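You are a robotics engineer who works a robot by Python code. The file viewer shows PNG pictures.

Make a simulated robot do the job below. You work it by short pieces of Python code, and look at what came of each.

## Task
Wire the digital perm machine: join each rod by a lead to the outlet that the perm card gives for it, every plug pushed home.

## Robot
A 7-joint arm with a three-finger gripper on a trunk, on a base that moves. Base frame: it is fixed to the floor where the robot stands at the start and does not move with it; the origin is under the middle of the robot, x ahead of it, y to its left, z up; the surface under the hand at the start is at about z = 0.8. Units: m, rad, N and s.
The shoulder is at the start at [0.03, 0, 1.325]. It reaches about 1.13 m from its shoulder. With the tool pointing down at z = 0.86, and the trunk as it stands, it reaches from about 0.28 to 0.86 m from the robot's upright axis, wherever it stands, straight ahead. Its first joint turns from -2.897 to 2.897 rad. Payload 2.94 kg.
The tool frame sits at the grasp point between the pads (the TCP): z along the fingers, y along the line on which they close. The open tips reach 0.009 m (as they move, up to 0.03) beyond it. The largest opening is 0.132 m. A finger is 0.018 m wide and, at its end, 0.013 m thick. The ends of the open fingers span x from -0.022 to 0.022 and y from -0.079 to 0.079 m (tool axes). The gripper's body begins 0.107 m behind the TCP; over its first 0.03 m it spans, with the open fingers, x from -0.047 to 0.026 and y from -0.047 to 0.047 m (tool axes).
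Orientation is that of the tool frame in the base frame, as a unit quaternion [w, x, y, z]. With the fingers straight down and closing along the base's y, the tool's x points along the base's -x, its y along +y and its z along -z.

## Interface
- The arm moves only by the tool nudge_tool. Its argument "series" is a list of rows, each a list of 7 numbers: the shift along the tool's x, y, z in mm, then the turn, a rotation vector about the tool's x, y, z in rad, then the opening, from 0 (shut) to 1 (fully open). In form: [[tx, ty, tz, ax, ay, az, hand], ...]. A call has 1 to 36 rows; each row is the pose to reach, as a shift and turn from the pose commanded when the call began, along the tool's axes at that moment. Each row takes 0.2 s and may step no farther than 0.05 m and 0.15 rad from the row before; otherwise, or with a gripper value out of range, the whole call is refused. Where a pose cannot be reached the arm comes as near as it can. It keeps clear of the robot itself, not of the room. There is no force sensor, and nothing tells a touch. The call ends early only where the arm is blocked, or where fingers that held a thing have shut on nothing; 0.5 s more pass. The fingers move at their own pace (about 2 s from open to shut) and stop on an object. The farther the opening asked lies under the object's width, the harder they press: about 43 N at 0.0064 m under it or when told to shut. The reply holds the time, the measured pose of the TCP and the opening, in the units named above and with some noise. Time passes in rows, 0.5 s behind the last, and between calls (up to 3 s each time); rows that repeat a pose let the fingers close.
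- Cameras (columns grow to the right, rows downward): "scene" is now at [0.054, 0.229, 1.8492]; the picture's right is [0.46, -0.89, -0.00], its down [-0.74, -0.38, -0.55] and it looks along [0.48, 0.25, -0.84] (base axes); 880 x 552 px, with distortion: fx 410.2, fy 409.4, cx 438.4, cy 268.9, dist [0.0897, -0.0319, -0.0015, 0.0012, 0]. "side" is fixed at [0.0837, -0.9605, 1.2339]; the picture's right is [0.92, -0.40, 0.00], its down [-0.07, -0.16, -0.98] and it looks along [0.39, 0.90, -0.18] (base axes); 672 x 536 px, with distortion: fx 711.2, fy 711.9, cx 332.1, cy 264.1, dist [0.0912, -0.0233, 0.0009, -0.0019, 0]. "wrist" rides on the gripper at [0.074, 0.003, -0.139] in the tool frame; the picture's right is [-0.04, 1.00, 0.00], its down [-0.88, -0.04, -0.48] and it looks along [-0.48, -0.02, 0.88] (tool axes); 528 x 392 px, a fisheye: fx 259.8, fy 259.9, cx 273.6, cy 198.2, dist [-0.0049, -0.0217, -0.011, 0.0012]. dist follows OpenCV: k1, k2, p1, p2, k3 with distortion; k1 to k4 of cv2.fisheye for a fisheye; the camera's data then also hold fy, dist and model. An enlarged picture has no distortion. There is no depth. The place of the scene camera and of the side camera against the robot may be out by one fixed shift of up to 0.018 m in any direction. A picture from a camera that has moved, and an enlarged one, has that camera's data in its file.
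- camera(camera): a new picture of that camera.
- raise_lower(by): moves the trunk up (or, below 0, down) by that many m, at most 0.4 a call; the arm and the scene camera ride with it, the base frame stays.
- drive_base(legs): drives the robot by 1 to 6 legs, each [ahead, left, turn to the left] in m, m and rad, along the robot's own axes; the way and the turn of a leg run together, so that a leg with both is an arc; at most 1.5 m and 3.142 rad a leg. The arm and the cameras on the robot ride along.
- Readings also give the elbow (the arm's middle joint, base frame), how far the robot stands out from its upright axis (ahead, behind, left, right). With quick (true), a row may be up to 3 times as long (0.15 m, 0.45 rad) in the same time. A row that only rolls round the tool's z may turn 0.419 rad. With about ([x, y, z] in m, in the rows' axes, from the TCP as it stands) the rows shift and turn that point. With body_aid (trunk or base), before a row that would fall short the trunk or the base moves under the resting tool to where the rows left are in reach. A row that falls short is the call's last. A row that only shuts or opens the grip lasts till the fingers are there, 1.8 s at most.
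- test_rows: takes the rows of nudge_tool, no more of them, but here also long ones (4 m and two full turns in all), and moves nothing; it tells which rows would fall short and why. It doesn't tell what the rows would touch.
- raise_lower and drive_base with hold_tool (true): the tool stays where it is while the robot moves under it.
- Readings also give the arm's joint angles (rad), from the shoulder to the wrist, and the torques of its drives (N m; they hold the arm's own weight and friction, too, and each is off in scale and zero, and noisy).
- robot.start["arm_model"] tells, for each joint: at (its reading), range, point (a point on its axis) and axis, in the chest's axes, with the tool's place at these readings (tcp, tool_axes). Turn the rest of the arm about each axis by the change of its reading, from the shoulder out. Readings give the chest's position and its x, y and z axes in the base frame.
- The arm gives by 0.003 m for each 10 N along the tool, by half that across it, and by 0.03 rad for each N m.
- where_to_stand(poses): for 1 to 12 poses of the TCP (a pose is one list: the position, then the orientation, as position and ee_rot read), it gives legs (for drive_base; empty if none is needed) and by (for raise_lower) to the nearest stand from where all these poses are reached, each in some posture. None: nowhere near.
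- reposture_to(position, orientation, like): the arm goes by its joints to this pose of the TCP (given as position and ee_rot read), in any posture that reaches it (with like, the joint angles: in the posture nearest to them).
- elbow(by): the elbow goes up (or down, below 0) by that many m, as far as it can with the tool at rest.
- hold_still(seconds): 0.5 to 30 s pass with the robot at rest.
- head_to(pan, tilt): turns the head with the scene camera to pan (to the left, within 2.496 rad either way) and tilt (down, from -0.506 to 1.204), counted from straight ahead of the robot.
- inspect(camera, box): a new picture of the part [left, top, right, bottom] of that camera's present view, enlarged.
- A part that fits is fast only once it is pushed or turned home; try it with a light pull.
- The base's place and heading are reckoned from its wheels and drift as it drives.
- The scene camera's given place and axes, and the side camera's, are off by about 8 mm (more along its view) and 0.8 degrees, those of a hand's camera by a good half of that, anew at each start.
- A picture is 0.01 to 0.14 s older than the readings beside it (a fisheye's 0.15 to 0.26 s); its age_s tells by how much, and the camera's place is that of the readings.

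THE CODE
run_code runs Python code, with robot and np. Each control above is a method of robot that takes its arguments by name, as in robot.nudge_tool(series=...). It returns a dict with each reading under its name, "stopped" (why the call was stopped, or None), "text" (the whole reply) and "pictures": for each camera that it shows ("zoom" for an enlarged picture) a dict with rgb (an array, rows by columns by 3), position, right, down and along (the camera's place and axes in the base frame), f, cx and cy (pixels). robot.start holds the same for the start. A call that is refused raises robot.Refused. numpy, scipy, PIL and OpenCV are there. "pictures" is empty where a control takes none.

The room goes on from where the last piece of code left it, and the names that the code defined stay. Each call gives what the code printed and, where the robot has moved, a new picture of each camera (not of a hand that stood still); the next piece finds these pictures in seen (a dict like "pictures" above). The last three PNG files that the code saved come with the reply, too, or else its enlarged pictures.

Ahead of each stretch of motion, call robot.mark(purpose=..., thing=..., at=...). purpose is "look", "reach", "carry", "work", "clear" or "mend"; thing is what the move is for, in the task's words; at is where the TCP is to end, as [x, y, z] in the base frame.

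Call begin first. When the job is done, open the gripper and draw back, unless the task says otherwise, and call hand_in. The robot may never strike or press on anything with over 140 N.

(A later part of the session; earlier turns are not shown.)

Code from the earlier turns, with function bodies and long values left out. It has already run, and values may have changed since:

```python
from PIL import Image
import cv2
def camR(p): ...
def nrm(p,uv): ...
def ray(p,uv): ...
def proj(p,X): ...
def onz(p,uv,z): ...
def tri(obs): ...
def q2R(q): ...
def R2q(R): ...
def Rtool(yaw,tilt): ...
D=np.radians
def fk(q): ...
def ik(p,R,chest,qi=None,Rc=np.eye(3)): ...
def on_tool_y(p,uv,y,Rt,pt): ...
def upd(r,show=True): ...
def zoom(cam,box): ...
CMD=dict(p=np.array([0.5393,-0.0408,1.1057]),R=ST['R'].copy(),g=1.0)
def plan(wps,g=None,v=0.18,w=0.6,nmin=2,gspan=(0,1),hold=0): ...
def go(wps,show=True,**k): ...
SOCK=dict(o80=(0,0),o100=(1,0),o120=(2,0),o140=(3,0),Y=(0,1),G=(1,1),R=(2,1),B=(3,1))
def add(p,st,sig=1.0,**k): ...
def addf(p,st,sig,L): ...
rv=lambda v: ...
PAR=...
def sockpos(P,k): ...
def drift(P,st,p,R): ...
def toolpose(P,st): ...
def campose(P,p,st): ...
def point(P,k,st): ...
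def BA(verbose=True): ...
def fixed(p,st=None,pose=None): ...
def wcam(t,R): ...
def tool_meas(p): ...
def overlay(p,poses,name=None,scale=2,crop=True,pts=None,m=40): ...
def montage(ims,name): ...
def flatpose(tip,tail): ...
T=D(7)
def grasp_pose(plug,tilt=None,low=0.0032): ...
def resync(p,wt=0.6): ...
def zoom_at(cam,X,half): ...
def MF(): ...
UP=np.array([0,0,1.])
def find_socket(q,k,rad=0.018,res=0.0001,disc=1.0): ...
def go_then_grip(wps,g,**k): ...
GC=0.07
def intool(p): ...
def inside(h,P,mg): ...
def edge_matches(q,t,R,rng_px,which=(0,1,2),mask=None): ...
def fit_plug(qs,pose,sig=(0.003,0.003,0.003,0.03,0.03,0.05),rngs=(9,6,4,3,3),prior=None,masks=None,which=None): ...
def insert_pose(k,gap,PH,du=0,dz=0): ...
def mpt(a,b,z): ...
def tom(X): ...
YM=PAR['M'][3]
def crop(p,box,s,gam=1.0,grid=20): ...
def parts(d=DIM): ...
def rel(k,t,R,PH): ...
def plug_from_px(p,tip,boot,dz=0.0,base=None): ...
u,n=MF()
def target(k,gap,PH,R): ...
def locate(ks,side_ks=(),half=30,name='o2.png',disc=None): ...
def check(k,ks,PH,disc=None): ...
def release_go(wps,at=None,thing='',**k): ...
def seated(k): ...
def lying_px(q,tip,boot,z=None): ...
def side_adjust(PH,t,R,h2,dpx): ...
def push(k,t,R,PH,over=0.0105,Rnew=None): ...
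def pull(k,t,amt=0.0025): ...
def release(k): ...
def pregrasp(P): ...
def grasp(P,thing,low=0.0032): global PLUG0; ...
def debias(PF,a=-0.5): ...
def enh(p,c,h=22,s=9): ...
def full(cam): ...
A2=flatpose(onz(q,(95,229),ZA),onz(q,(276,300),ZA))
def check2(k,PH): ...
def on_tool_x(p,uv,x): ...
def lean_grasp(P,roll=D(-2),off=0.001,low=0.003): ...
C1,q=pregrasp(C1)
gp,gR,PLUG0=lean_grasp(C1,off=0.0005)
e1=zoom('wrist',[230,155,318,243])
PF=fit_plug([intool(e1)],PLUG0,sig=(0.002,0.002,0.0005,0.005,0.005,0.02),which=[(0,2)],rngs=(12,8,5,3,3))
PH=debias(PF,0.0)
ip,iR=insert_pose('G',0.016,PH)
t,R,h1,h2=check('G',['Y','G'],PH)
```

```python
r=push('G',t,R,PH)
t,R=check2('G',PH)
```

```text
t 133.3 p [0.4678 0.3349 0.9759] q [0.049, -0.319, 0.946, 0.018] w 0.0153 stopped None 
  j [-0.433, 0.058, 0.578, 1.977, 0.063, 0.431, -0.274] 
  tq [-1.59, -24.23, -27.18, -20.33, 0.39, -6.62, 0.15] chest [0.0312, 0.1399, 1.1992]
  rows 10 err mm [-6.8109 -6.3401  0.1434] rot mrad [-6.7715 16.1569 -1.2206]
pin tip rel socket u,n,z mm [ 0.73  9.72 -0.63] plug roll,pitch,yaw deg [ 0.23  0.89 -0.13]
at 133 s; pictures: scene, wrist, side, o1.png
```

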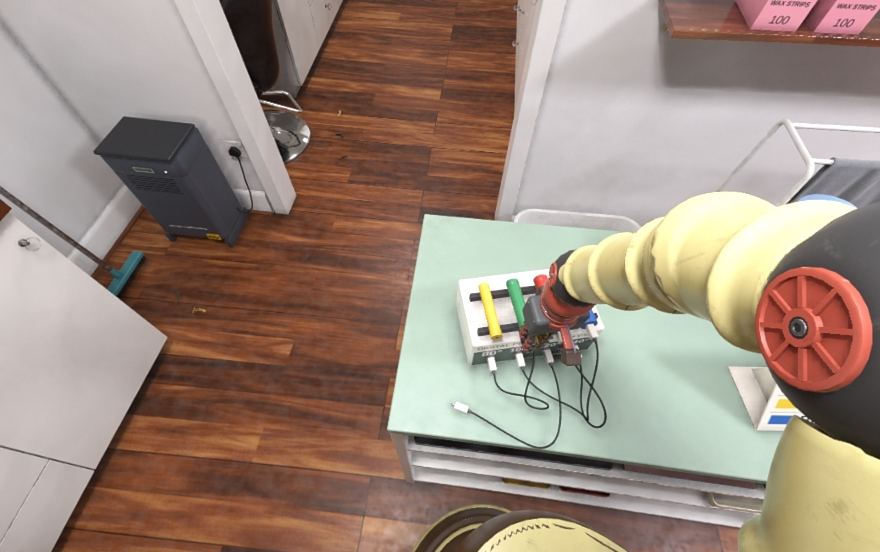

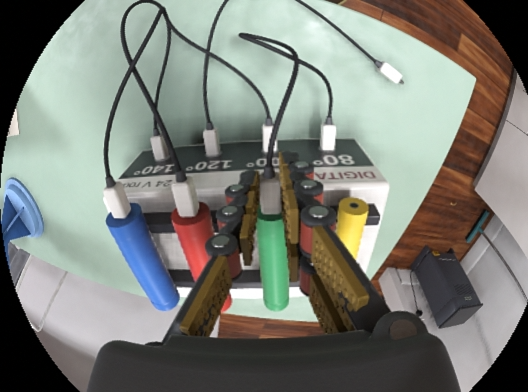

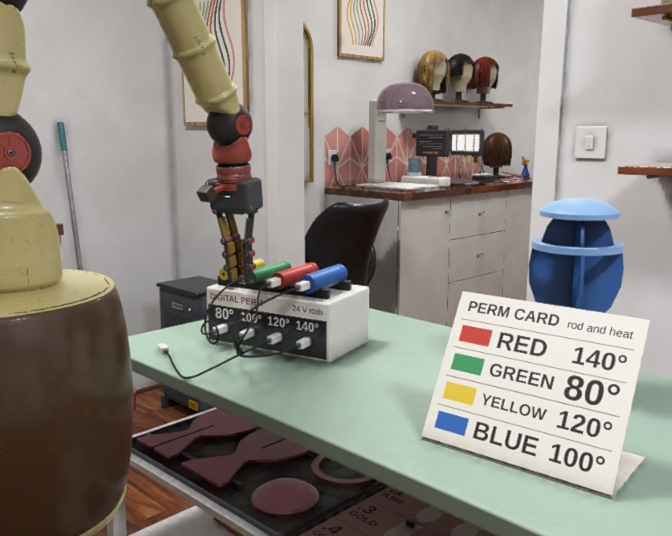

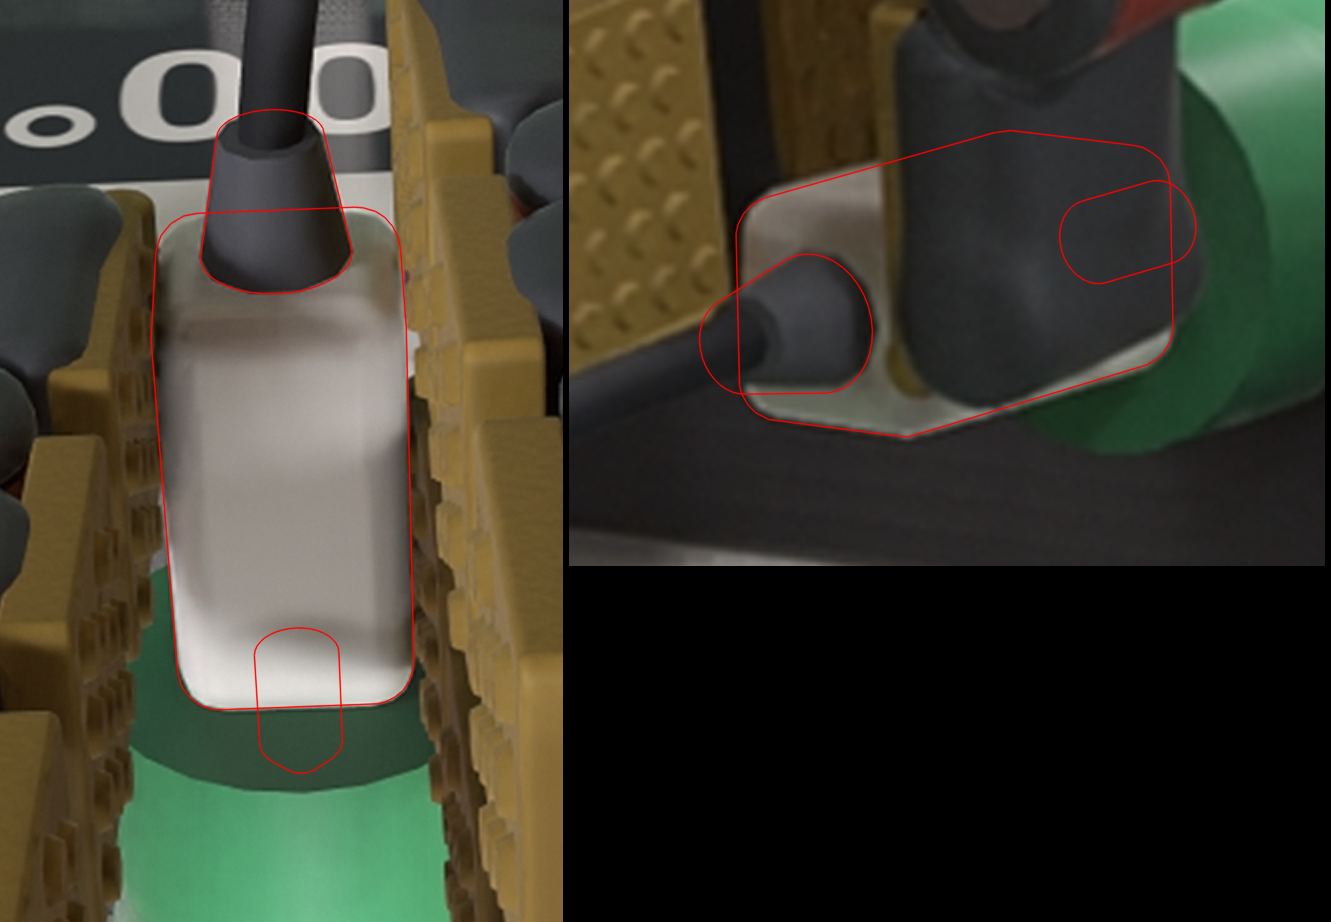

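```python
r=pull('G',t,0.003)
t,R=check2('G',PH)
k1=zoom('scene',[430,350,590,450]); montage([overlay(fixed(k1),[A2],scale=1,crop=False)],'o2.png')
```

```text
t 134.4 p [0.4674 0.3347 0.9754] q [0.056, -0.32, 0.946, 0.019] w 0.0153 stopped None 
  j [-0.429, 0.035, 0.585, 2.002, 0.072, 0.403, -0.286] 
  tq [1.41, -22.03, -19.21, -8.27, -0.09, -0.09, 0.1] chest [0.0364, 0.1433, 1.1987]
  rows 4 err mm [ 2.6304  0.8173 -0.3566] rot mrad [-0.5184  3.5141  0.525 ]
pin tip rel socket u,n,z mm [ 0.86  9.34 -0.82] plug roll,pitch,yaw deg [ 0.08 -0.   -0.09]
at 134 s; pictures: scene, wrist, side, o1.png, o2.png
```

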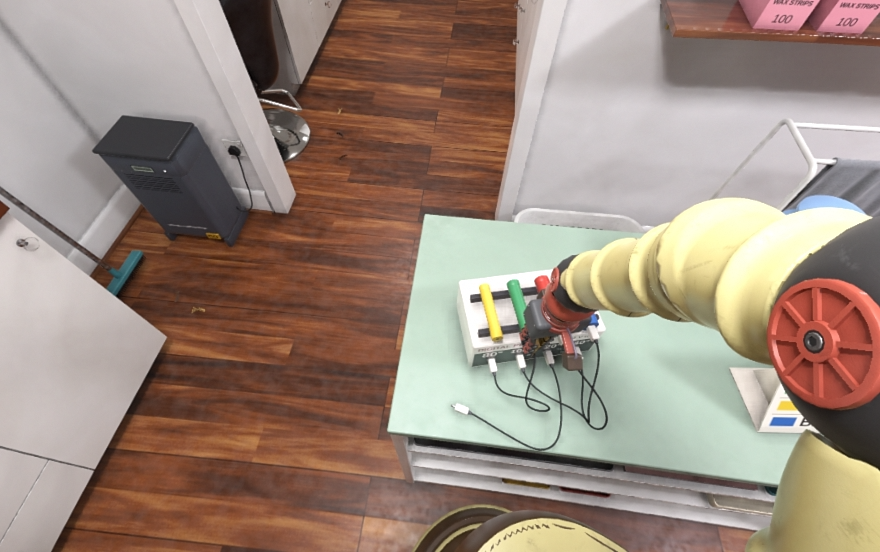

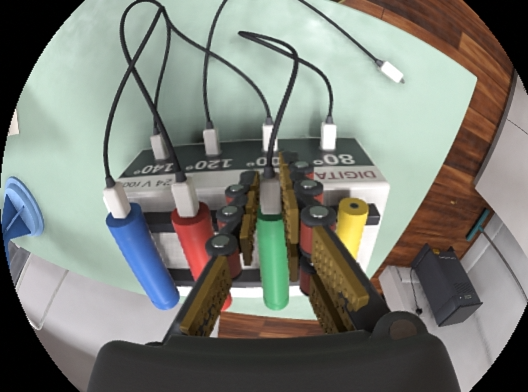

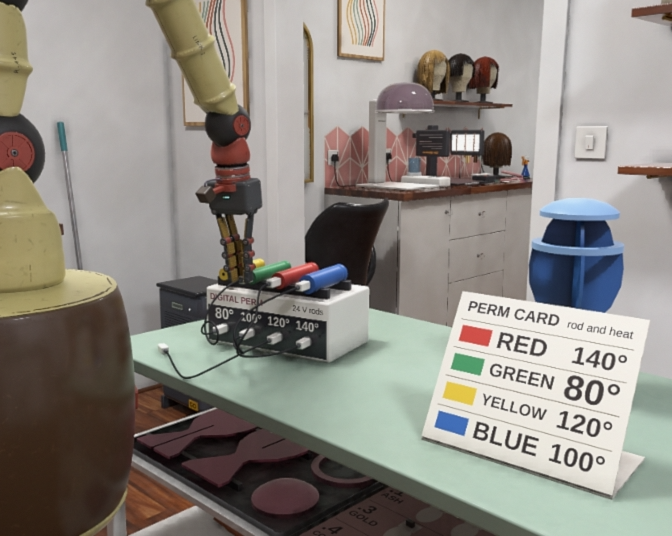

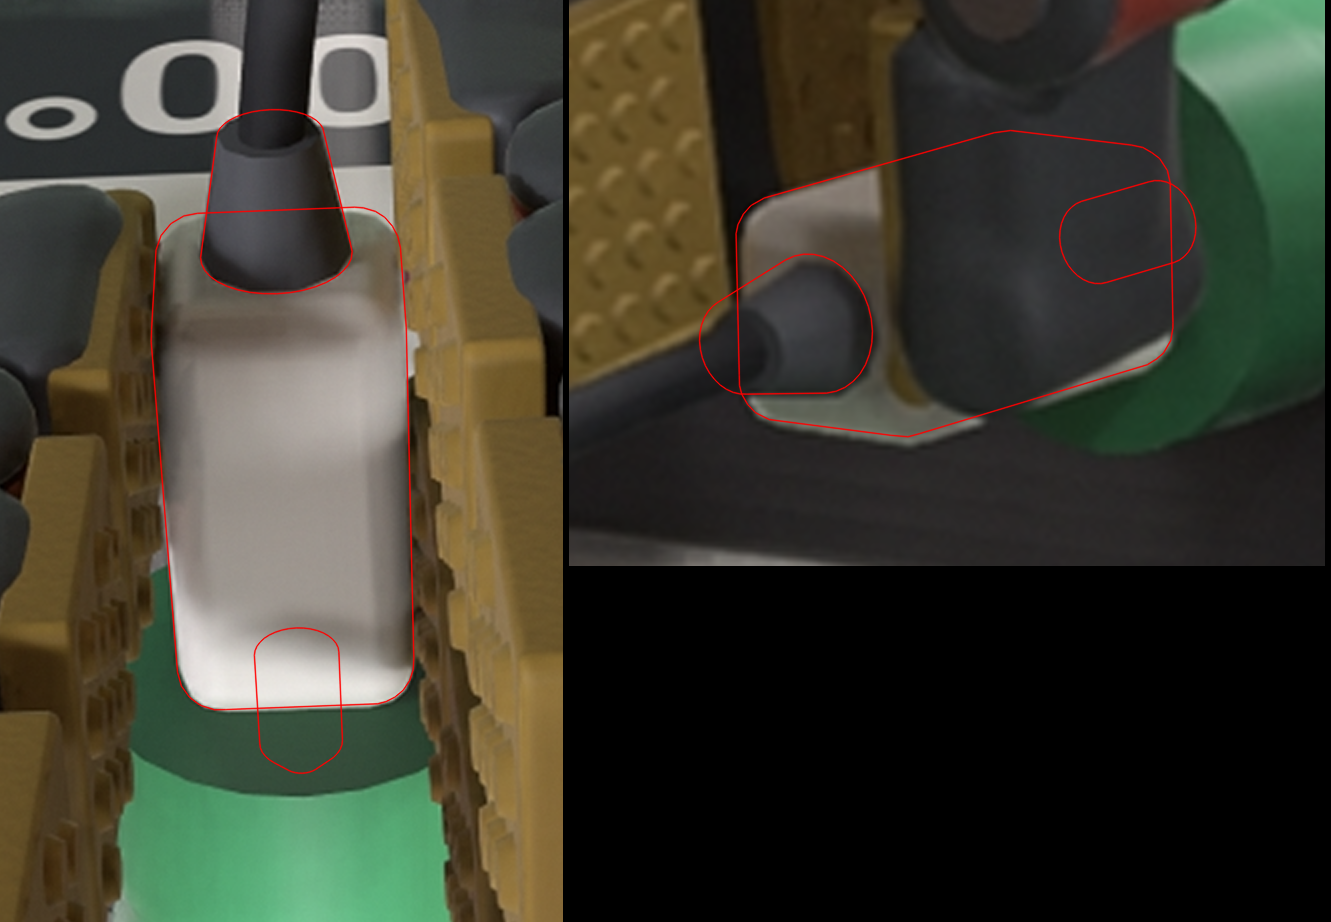

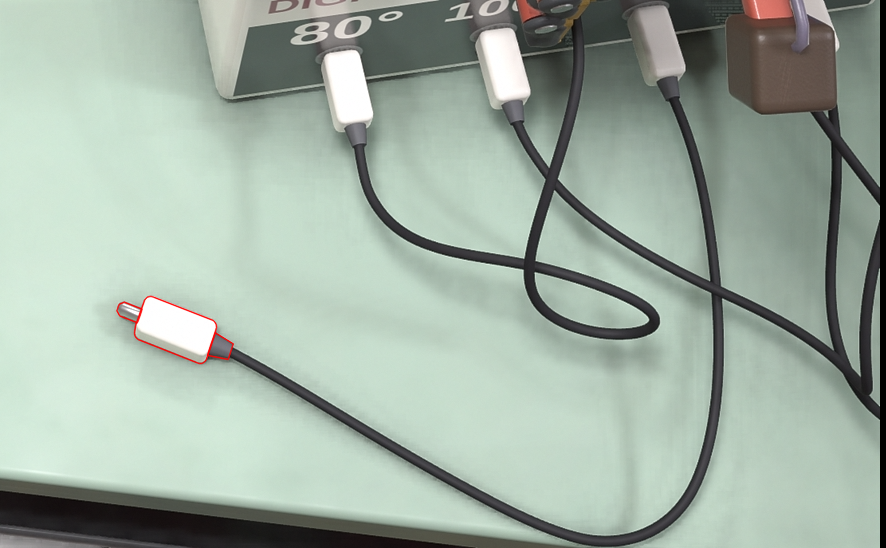

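```python
print('loop',tom(tri([(fixed(k1),(531,290)),(full('wrist'),(296,55))])[0]))
gp,gR=grasp_pose(A2); print('camera',tom(gp+gR@[0.078,0.004,-0.14]))
release('G')
robot.mark(purpose='reach',thing='free plug of the 120° lead',at=[float(x) for x in gp])
r=go([(mpt(0.064,-0.033,1.012),CMD['R']),(mpt(-0.025,-0.065,1.005),Rtool(D(65),T)),(gp+[0,0,0.085],gR),(gp+[0,0,0.024],gR)],v=0.14,hold=2)
A2,q=pregrasp(A2)
```

```text
loop [ 0.0412 -0.1093  0.8742]
camera [ 0.0069 -0.1456  0.963 ]
t 138.8 p [0.3304 0.4021 0.8574] q [-0.041, 0.747, -0.662, -0.048] w 0.0293 stopped None 
  j [-0.7, -0.002, 0.977, 1.911, 0.524, 0.213, -1.503] 
  tq [0.16, -20.41, -18.14, -5.21, 0.23, 0.12, 0.07] chest [0.0354, 0.1439, 1.1995]
  rows 16 err mm [ 0.6269 -2.7436 -0.1764] rot mrad [3.8268 2.7715 3.23  ]
meas-cmd mm [ 0.7436 -1.9447  0.2808] mrad [3.9676 3.064  4.2559]
fit d(mm,deg) [ 0.05 -0.27  0.  ] [-0.   -0.01 -0.38] med res px 0.25
at 139 s; pictures: scene, wrist, side, o1.png
```

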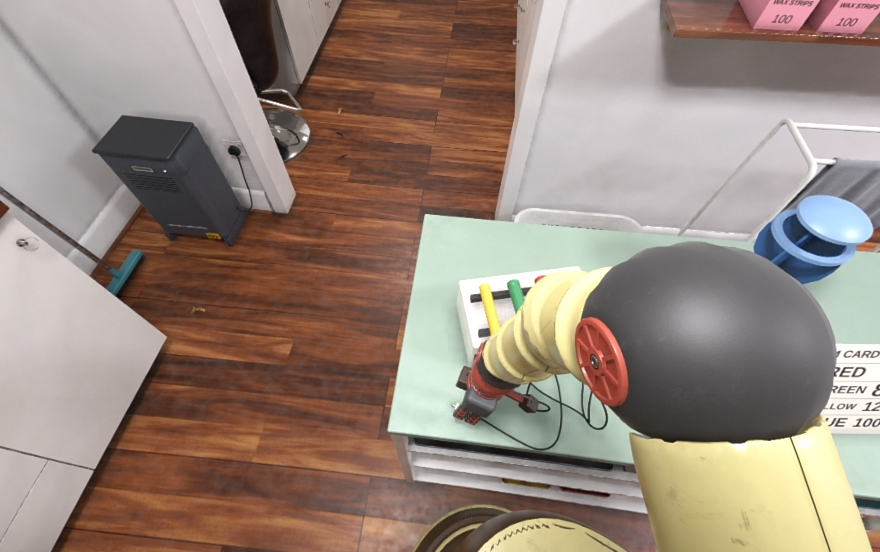

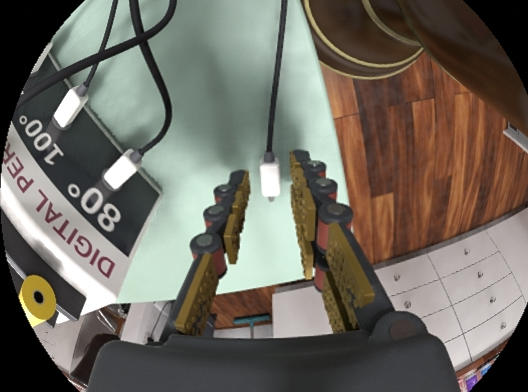

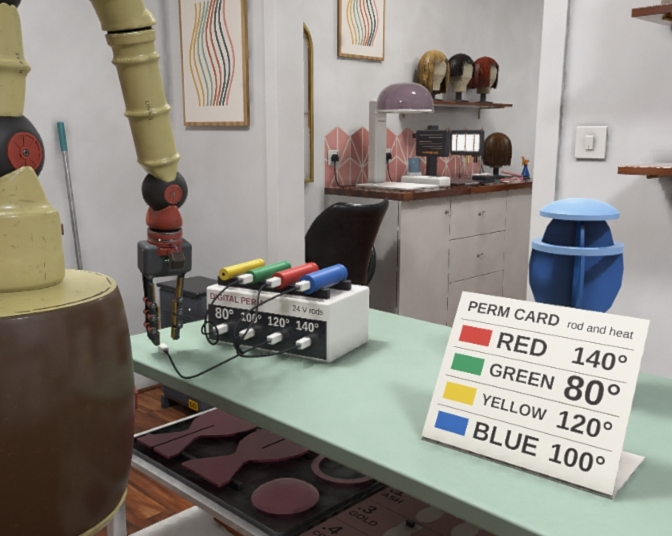

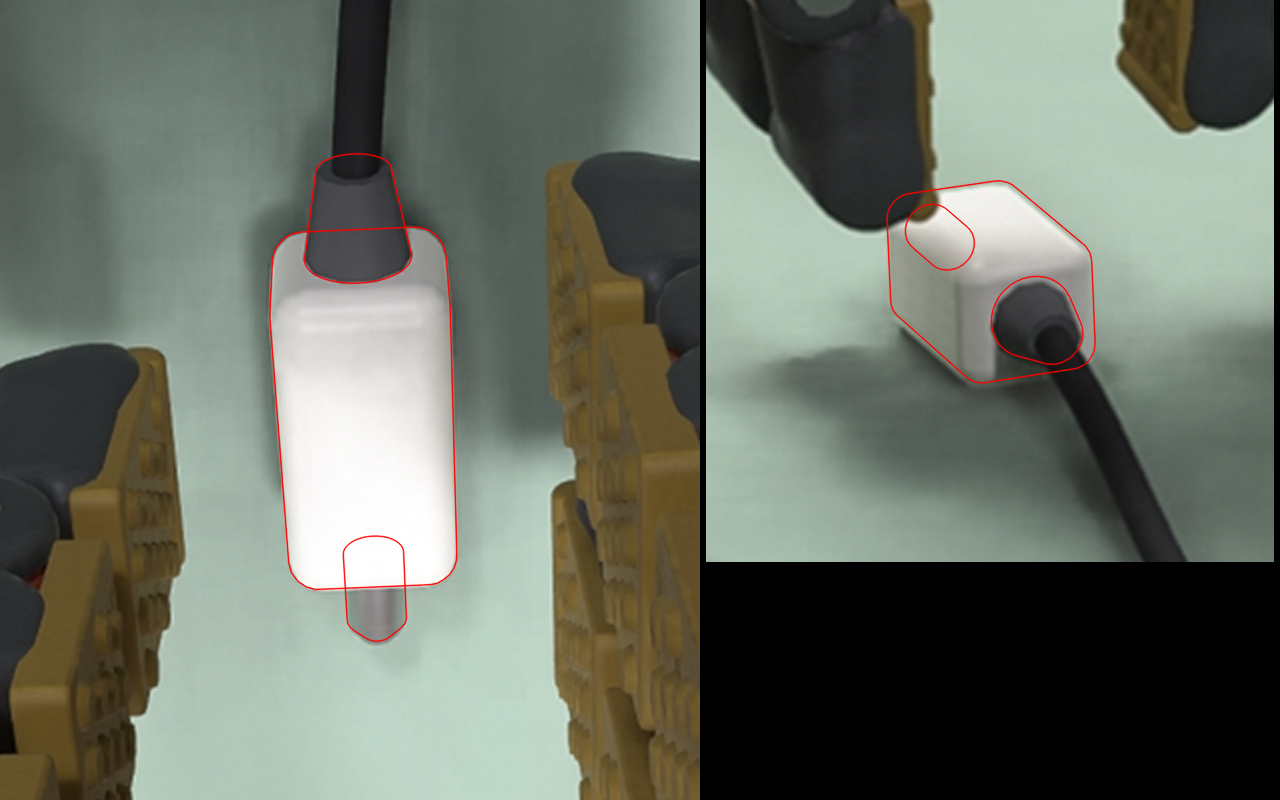

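```python
AHEAD=0.0231
PF,e1=grasp(A2,'free plug of the 120° lead',low=0.0033)
```

```text
t 141.4 p [0.3298 0.4053 0.8339] q [-0.039, 0.744, -0.665, -0.048] w 0.015 stopped None 
  j [-0.707, 0.038, 1.026, 1.859, 0.613, 0.182, -1.578] 
  tq [-0.49, -19.82, -17.67, -4.22, 0.01, 0.46, 0.13] chest [0.0356, 0.1439, 1.1995]
  err mm [-0.1811  0.5826  0.4192]
meas-cmd mm [-0.7822  0.0989  0.1456] mrad [-0.2012  5.1855  1.6164]
fit d(mm,deg) [-0.5  -0.23 -0.67] [-0.12 -0.26 -0.53] med res px 0.5
at 141 s; pictures: scene, wrist, side, o1.png
```

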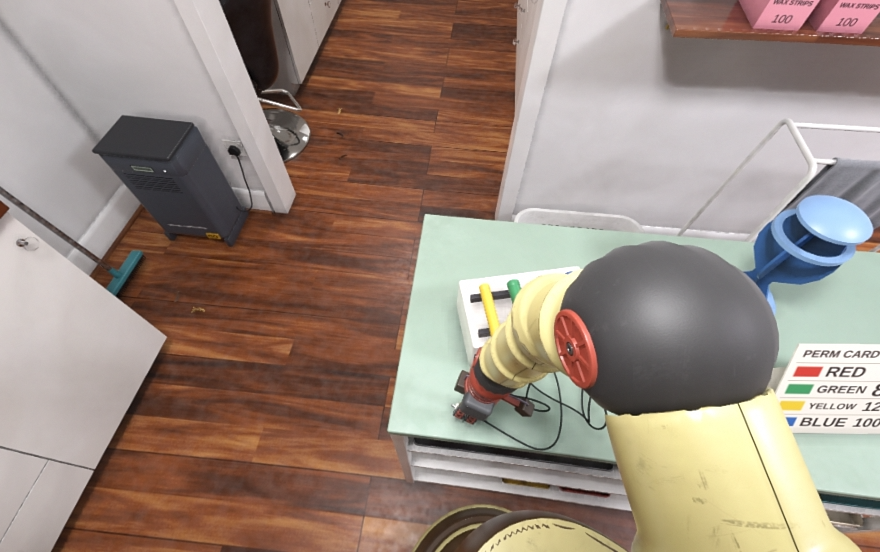

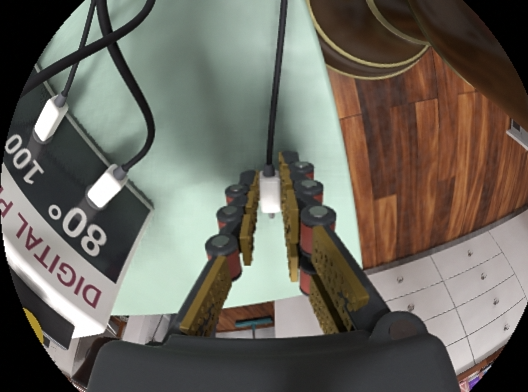

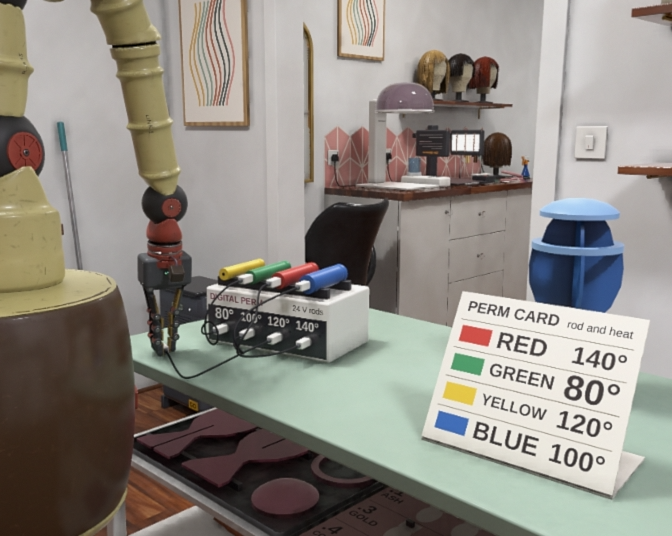

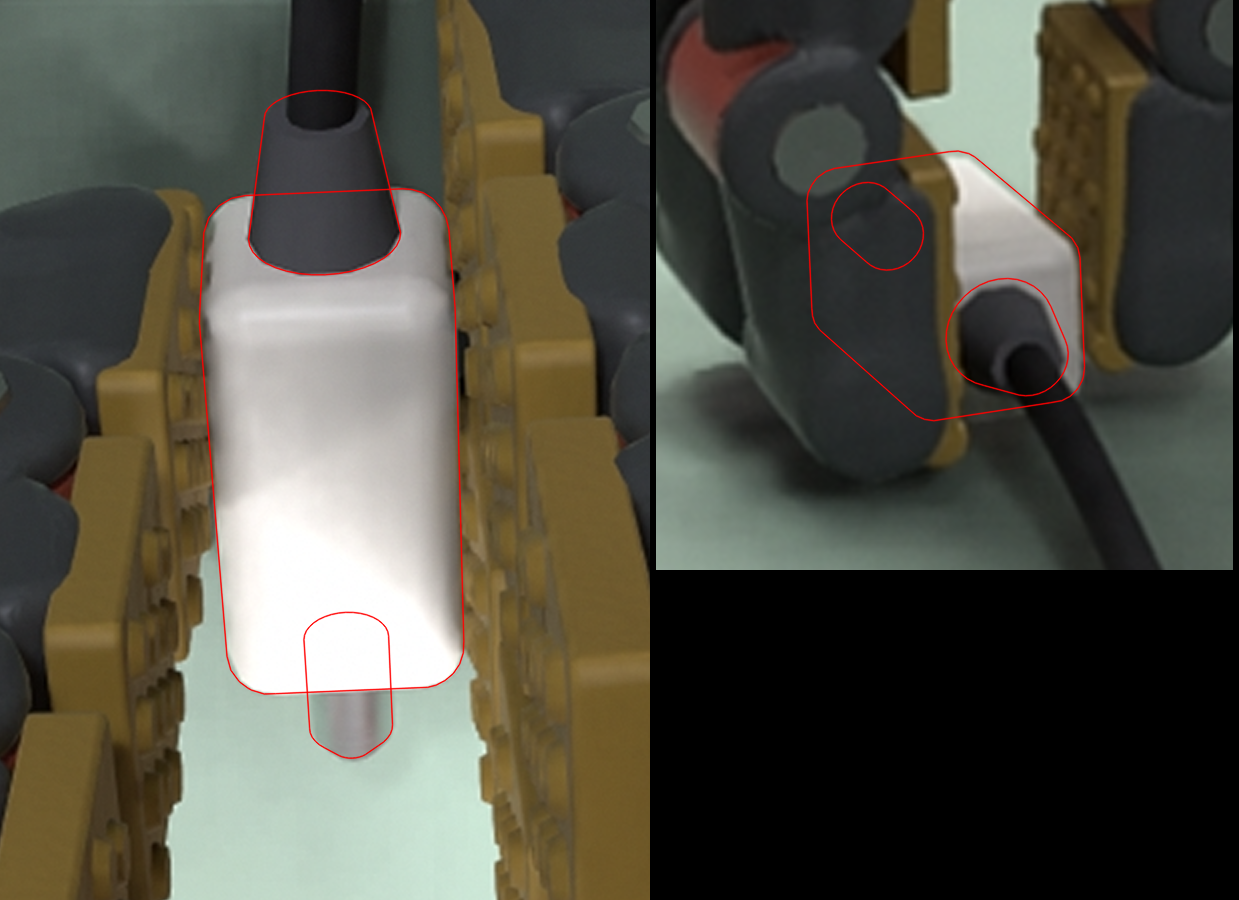

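```python
PH=debias(PF,0.0); ip,iR=insert_pose('Y',0.016,PH)
robot.mark(purpose='carry',thing='plug to the yellow rod',at=[float(x) for x in ip])
r=go([(mpt(-0.066,-0.098,0.895),Rtool(D(85),T)),(mpt(-0.025,-0.078,0.968),Rtool(D(52),T)),(ip,iR)],v=0.12,hold=2)
t,R,h1,h2=check('Y',['Y'],PH)
```

```text
t 144.5 p [0.4156 0.3792 0.9749] q [0.054, -0.317, 0.947, 0.019] w 0.015 stopped None 
  j [-0.588, 0.145, 0.349, 2.201, 0.026, 0.33, -0.086] 
  tq [0.01, -21.41, -16.92, -7.95, 0.02, -0.23, 0.18] chest [0.0369, 0.1424, 1.1997]
  rows 13 err mm [ 0.0636  1.1381 -1.1872] rot mrad [-2.1156  2.3205 -5.0493]
locate res [0.2 0.3] vs reading [ 0.1  1.4  0.4  0.2 -0.1  0.2]
  vs cmd u,n,z [-1.35  1.53 -0.59] mrad [-1.7  0.8 -4.6]
pin tip rel socket u,n,z mm [-1.17 -5.52 -0.65] plug roll,pitch,yaw deg [-0.05  0.1  -0.26]
at 145 s; pictures: scene, wrist, side, o1.png
```

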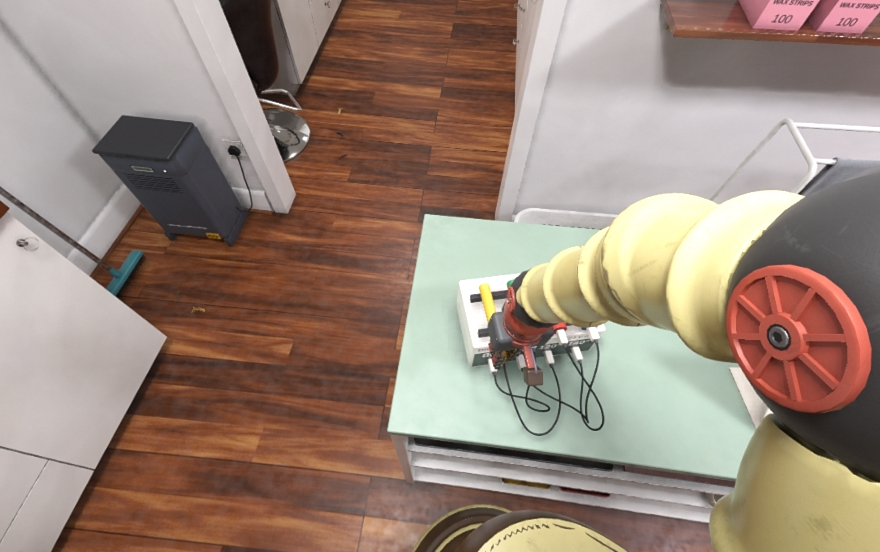

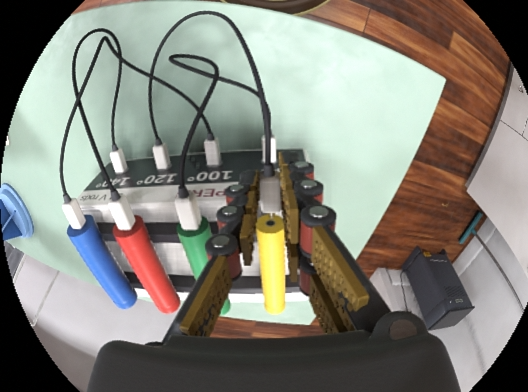

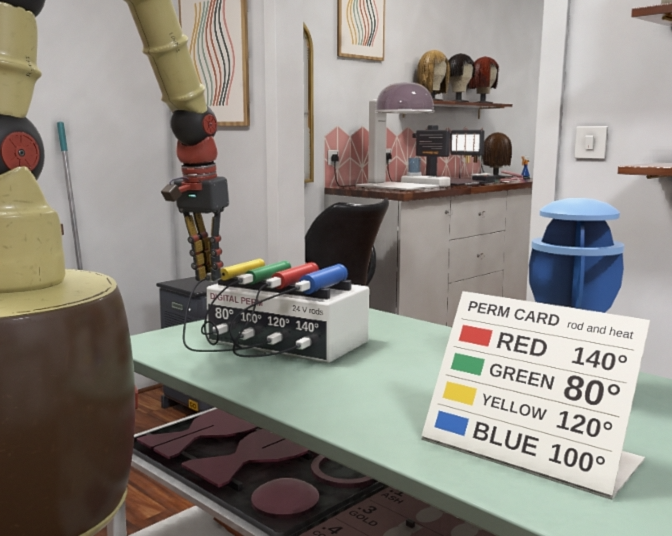

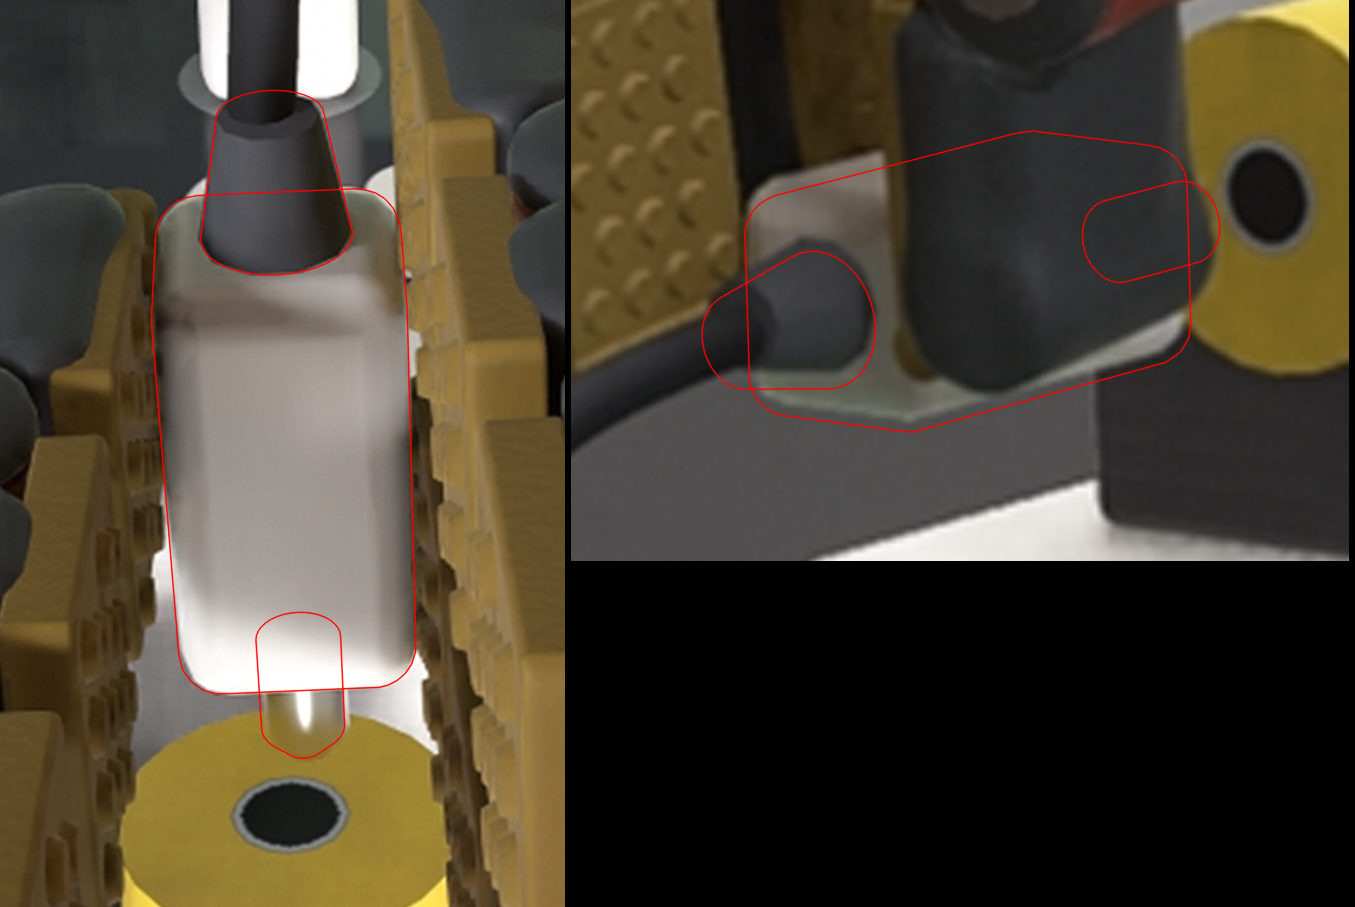

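```python
PH2=side_adjust(PH,t,R,h2,(-2/5,-13/5)); dd=PH2[0]-PH[0]; t=t+R@dd*0.7-u*0.00015; PH=(PH[0]+0.3*dd,PH[1]); rel('Y',t,R,PH)
r=push('Y',t,R,PH)
t,R=check2('Y',PH)
```

```text
along ray mm -0.9705128976467482 left px [ 0.8607 -0.5223]
pin tip rel socket u,n,z mm [-1.34 -6.09  0.13] plug roll,pitch,yaw deg [-0.05  0.1  -0.26]
t 146.6 p [0.4293 0.3874 0.9761] q [0.047, -0.319, 0.947, 0.018] w 0.0151 stopped None 
  j [-0.586, 0.188, 0.337, 2.142, 0.03, 0.375, -0.091] 
  tq [-0.27, -24.37, -24.35, -18.64, 0.27, -6.03, -0.06] chest [0.0323, 0.1405, 1.1988]
  rows 10 err mm [-7.5294 -6.8031  0.1883] rot mrad [-6.9489 14.0179  3.4544]
pin tip rel socket u,n,z mm [ 0.45  9.56 -0.87] plug roll,pitch,yaw deg [ 0.09  0.96 -0.16]
at 147 s; pictures: scene, wrist, side, o1.png
```

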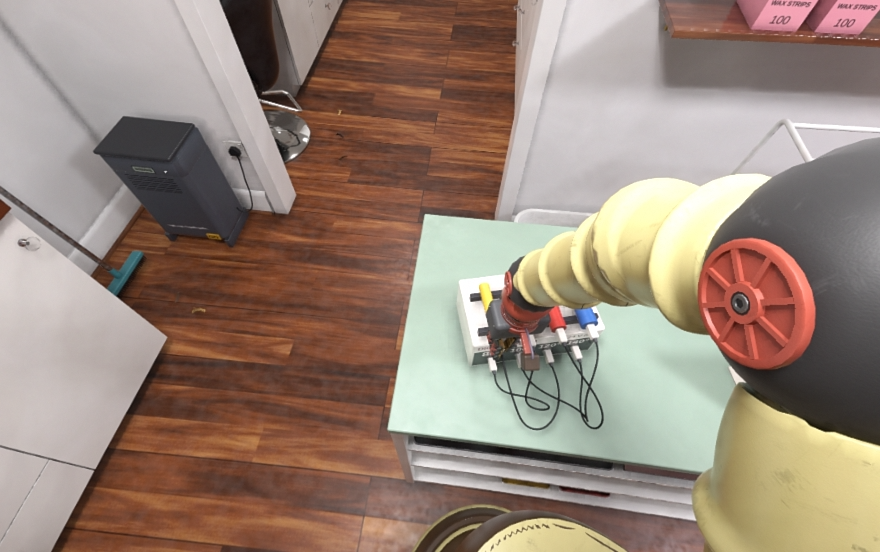

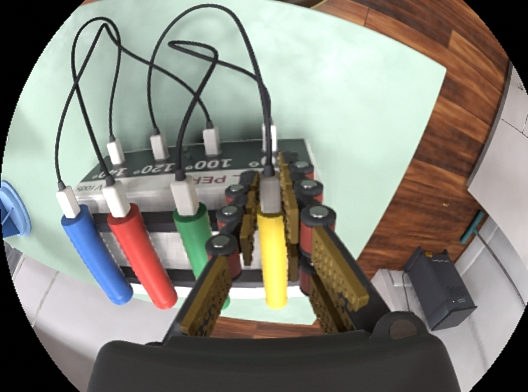

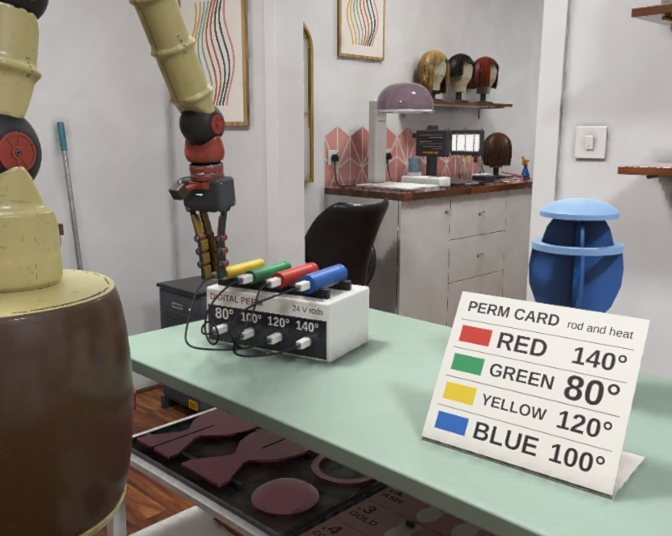

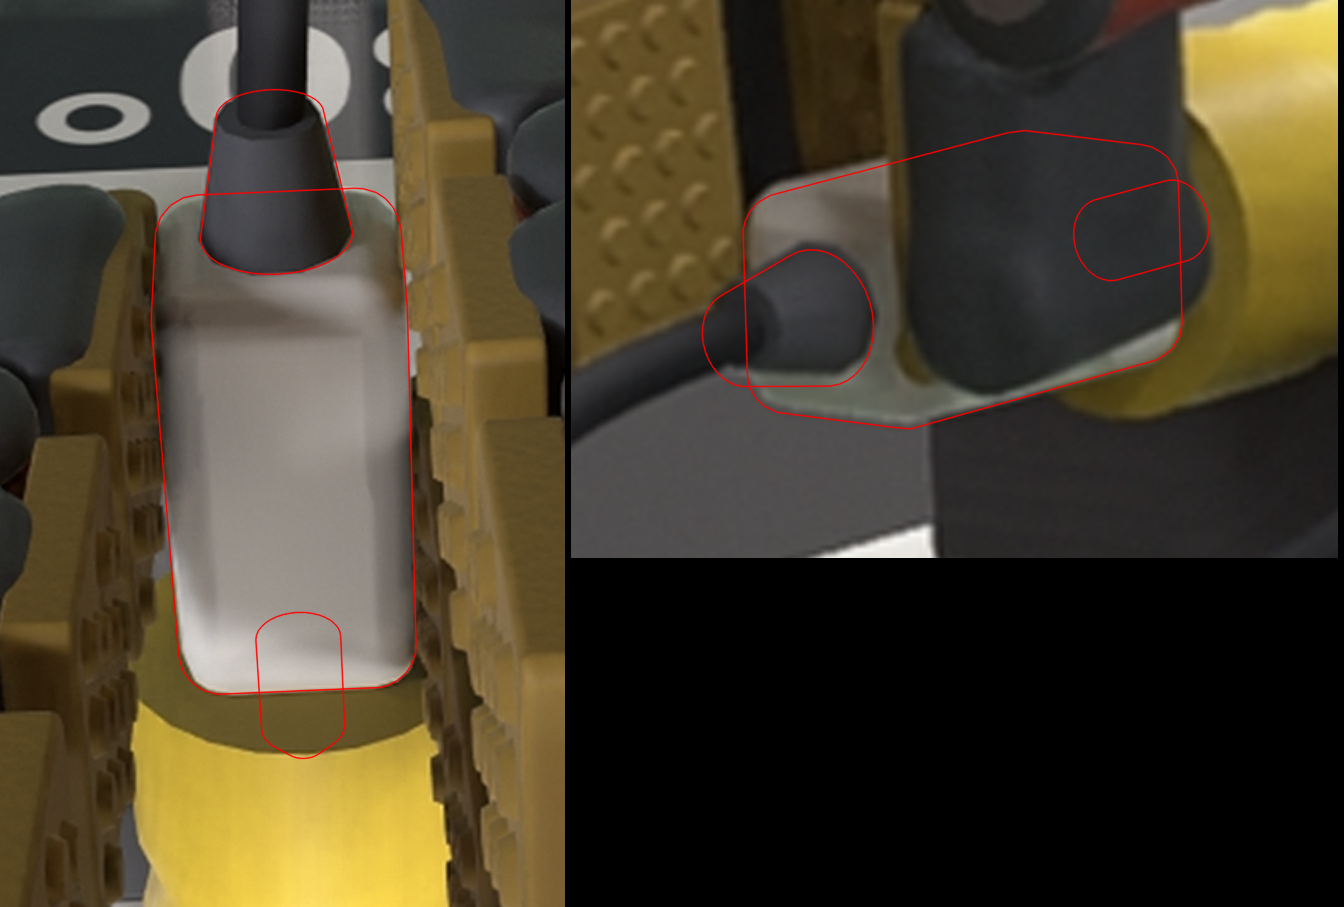

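```python
r=pull('Y',t,0.003)
t,R=check2('Y',PH)
```

```text
t 147.6 p [0.4289 0.3872 0.9756] q [0.054, -0.319, 0.946, 0.019] w 0.0151 stopped None 
  j [-0.586, 0.168, 0.346, 2.164, 0.031, 0.346, -0.093] 
  tq [0.32, -22.7, -16.86, -6.88, -0.18, 0.45, 0.19] chest [0.0368, 0.1432, 1.1982]
  rows 4 err mm [ 2.1028  0.497  -0.3117] rot mrad [-0.5816  1.2978  3.9347]
pin tip rel socket u,n,z mm [ 0.57  9.48 -0.66] plug roll,pitch,yaw deg [-0.04  0.09 -0.04]
at 148 s; pictures: scene, wrist, side, o1.png
```

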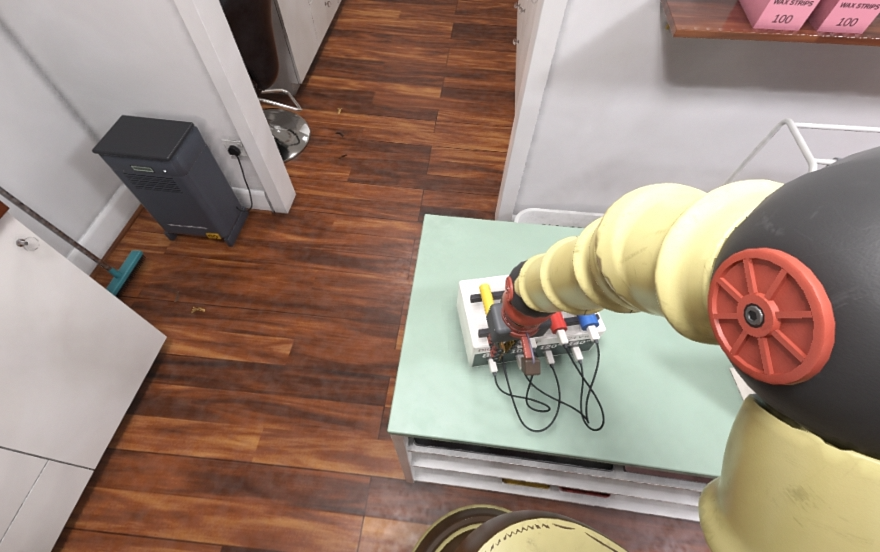

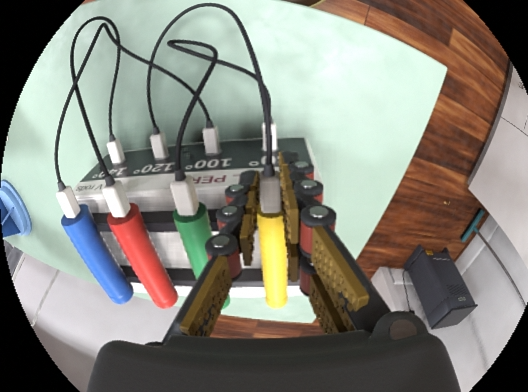

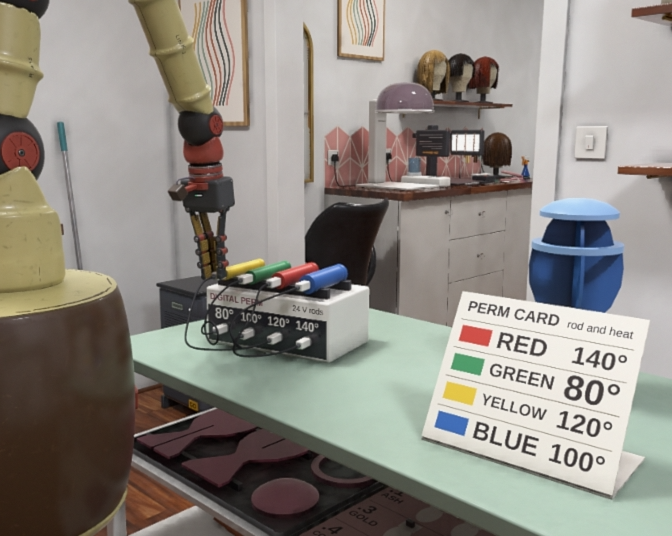

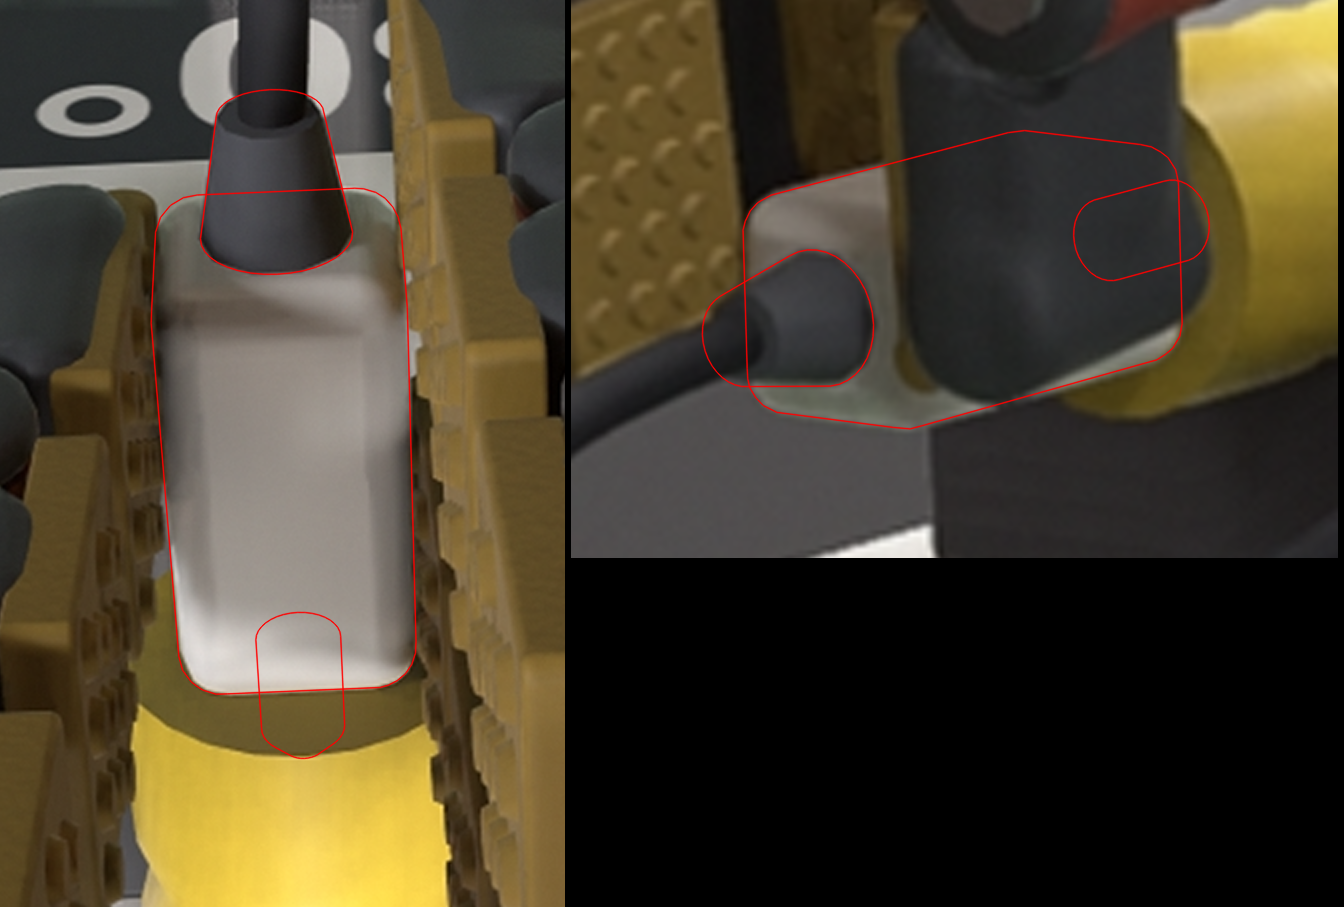

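```python
release('Y')
pe=mpt(0.10,-0.05,1.16)
robot.mark(purpose='clear',thing='digital perm machine',at=[float(x) for x in pe])
r=go([(mpt(0.0,-0.033,1.035),CMD['R']),(pe,Rtool(YM,D(3)))],v=0.11,g=1.0,gspan=(0.35,0.9),hold=2)
fa=zoom('side',[205,262,322,356]); fb=zoom('wrist',[170,5,370,165]); fc=zoom('side',[410,280,660,510])
montage([overlay(fixed(fa),[seated(k) for k in SOCK],scale=2,crop=False)],'o1.png')
Image.fromarray(cv2.resize(fb['rgb'][::-1,::-1].copy(),None,fx=2,fy=2,interpolation=cv2.INTER_CUBIC)).save('o2.png'); Image.fromarray(fc['rgb']).save('o3.png')
```

```text
t 151.7 p [0.4696 0.292  1.1593] q [0.028, -0.319, 0.947, 0.008] w 0.1321 stopped None 
  j [-0.344, -0.037, 0.148, 2.093, 0.023, 0.88, -0.318] 
  tq [-0.64, -18.0, -16.9, -11.76, 0.11, -0.06, 0.14] chest [0.0355, 0.1419, 1.1981]
  rows 14 err mm [ 0.4454 -1.1964 -0.7   ] rot mrad [ 1.35   -6.2994  7.7531]
at 152 s; pictures: scene, wrist, side, o1.png, o2.png, o3.png
```

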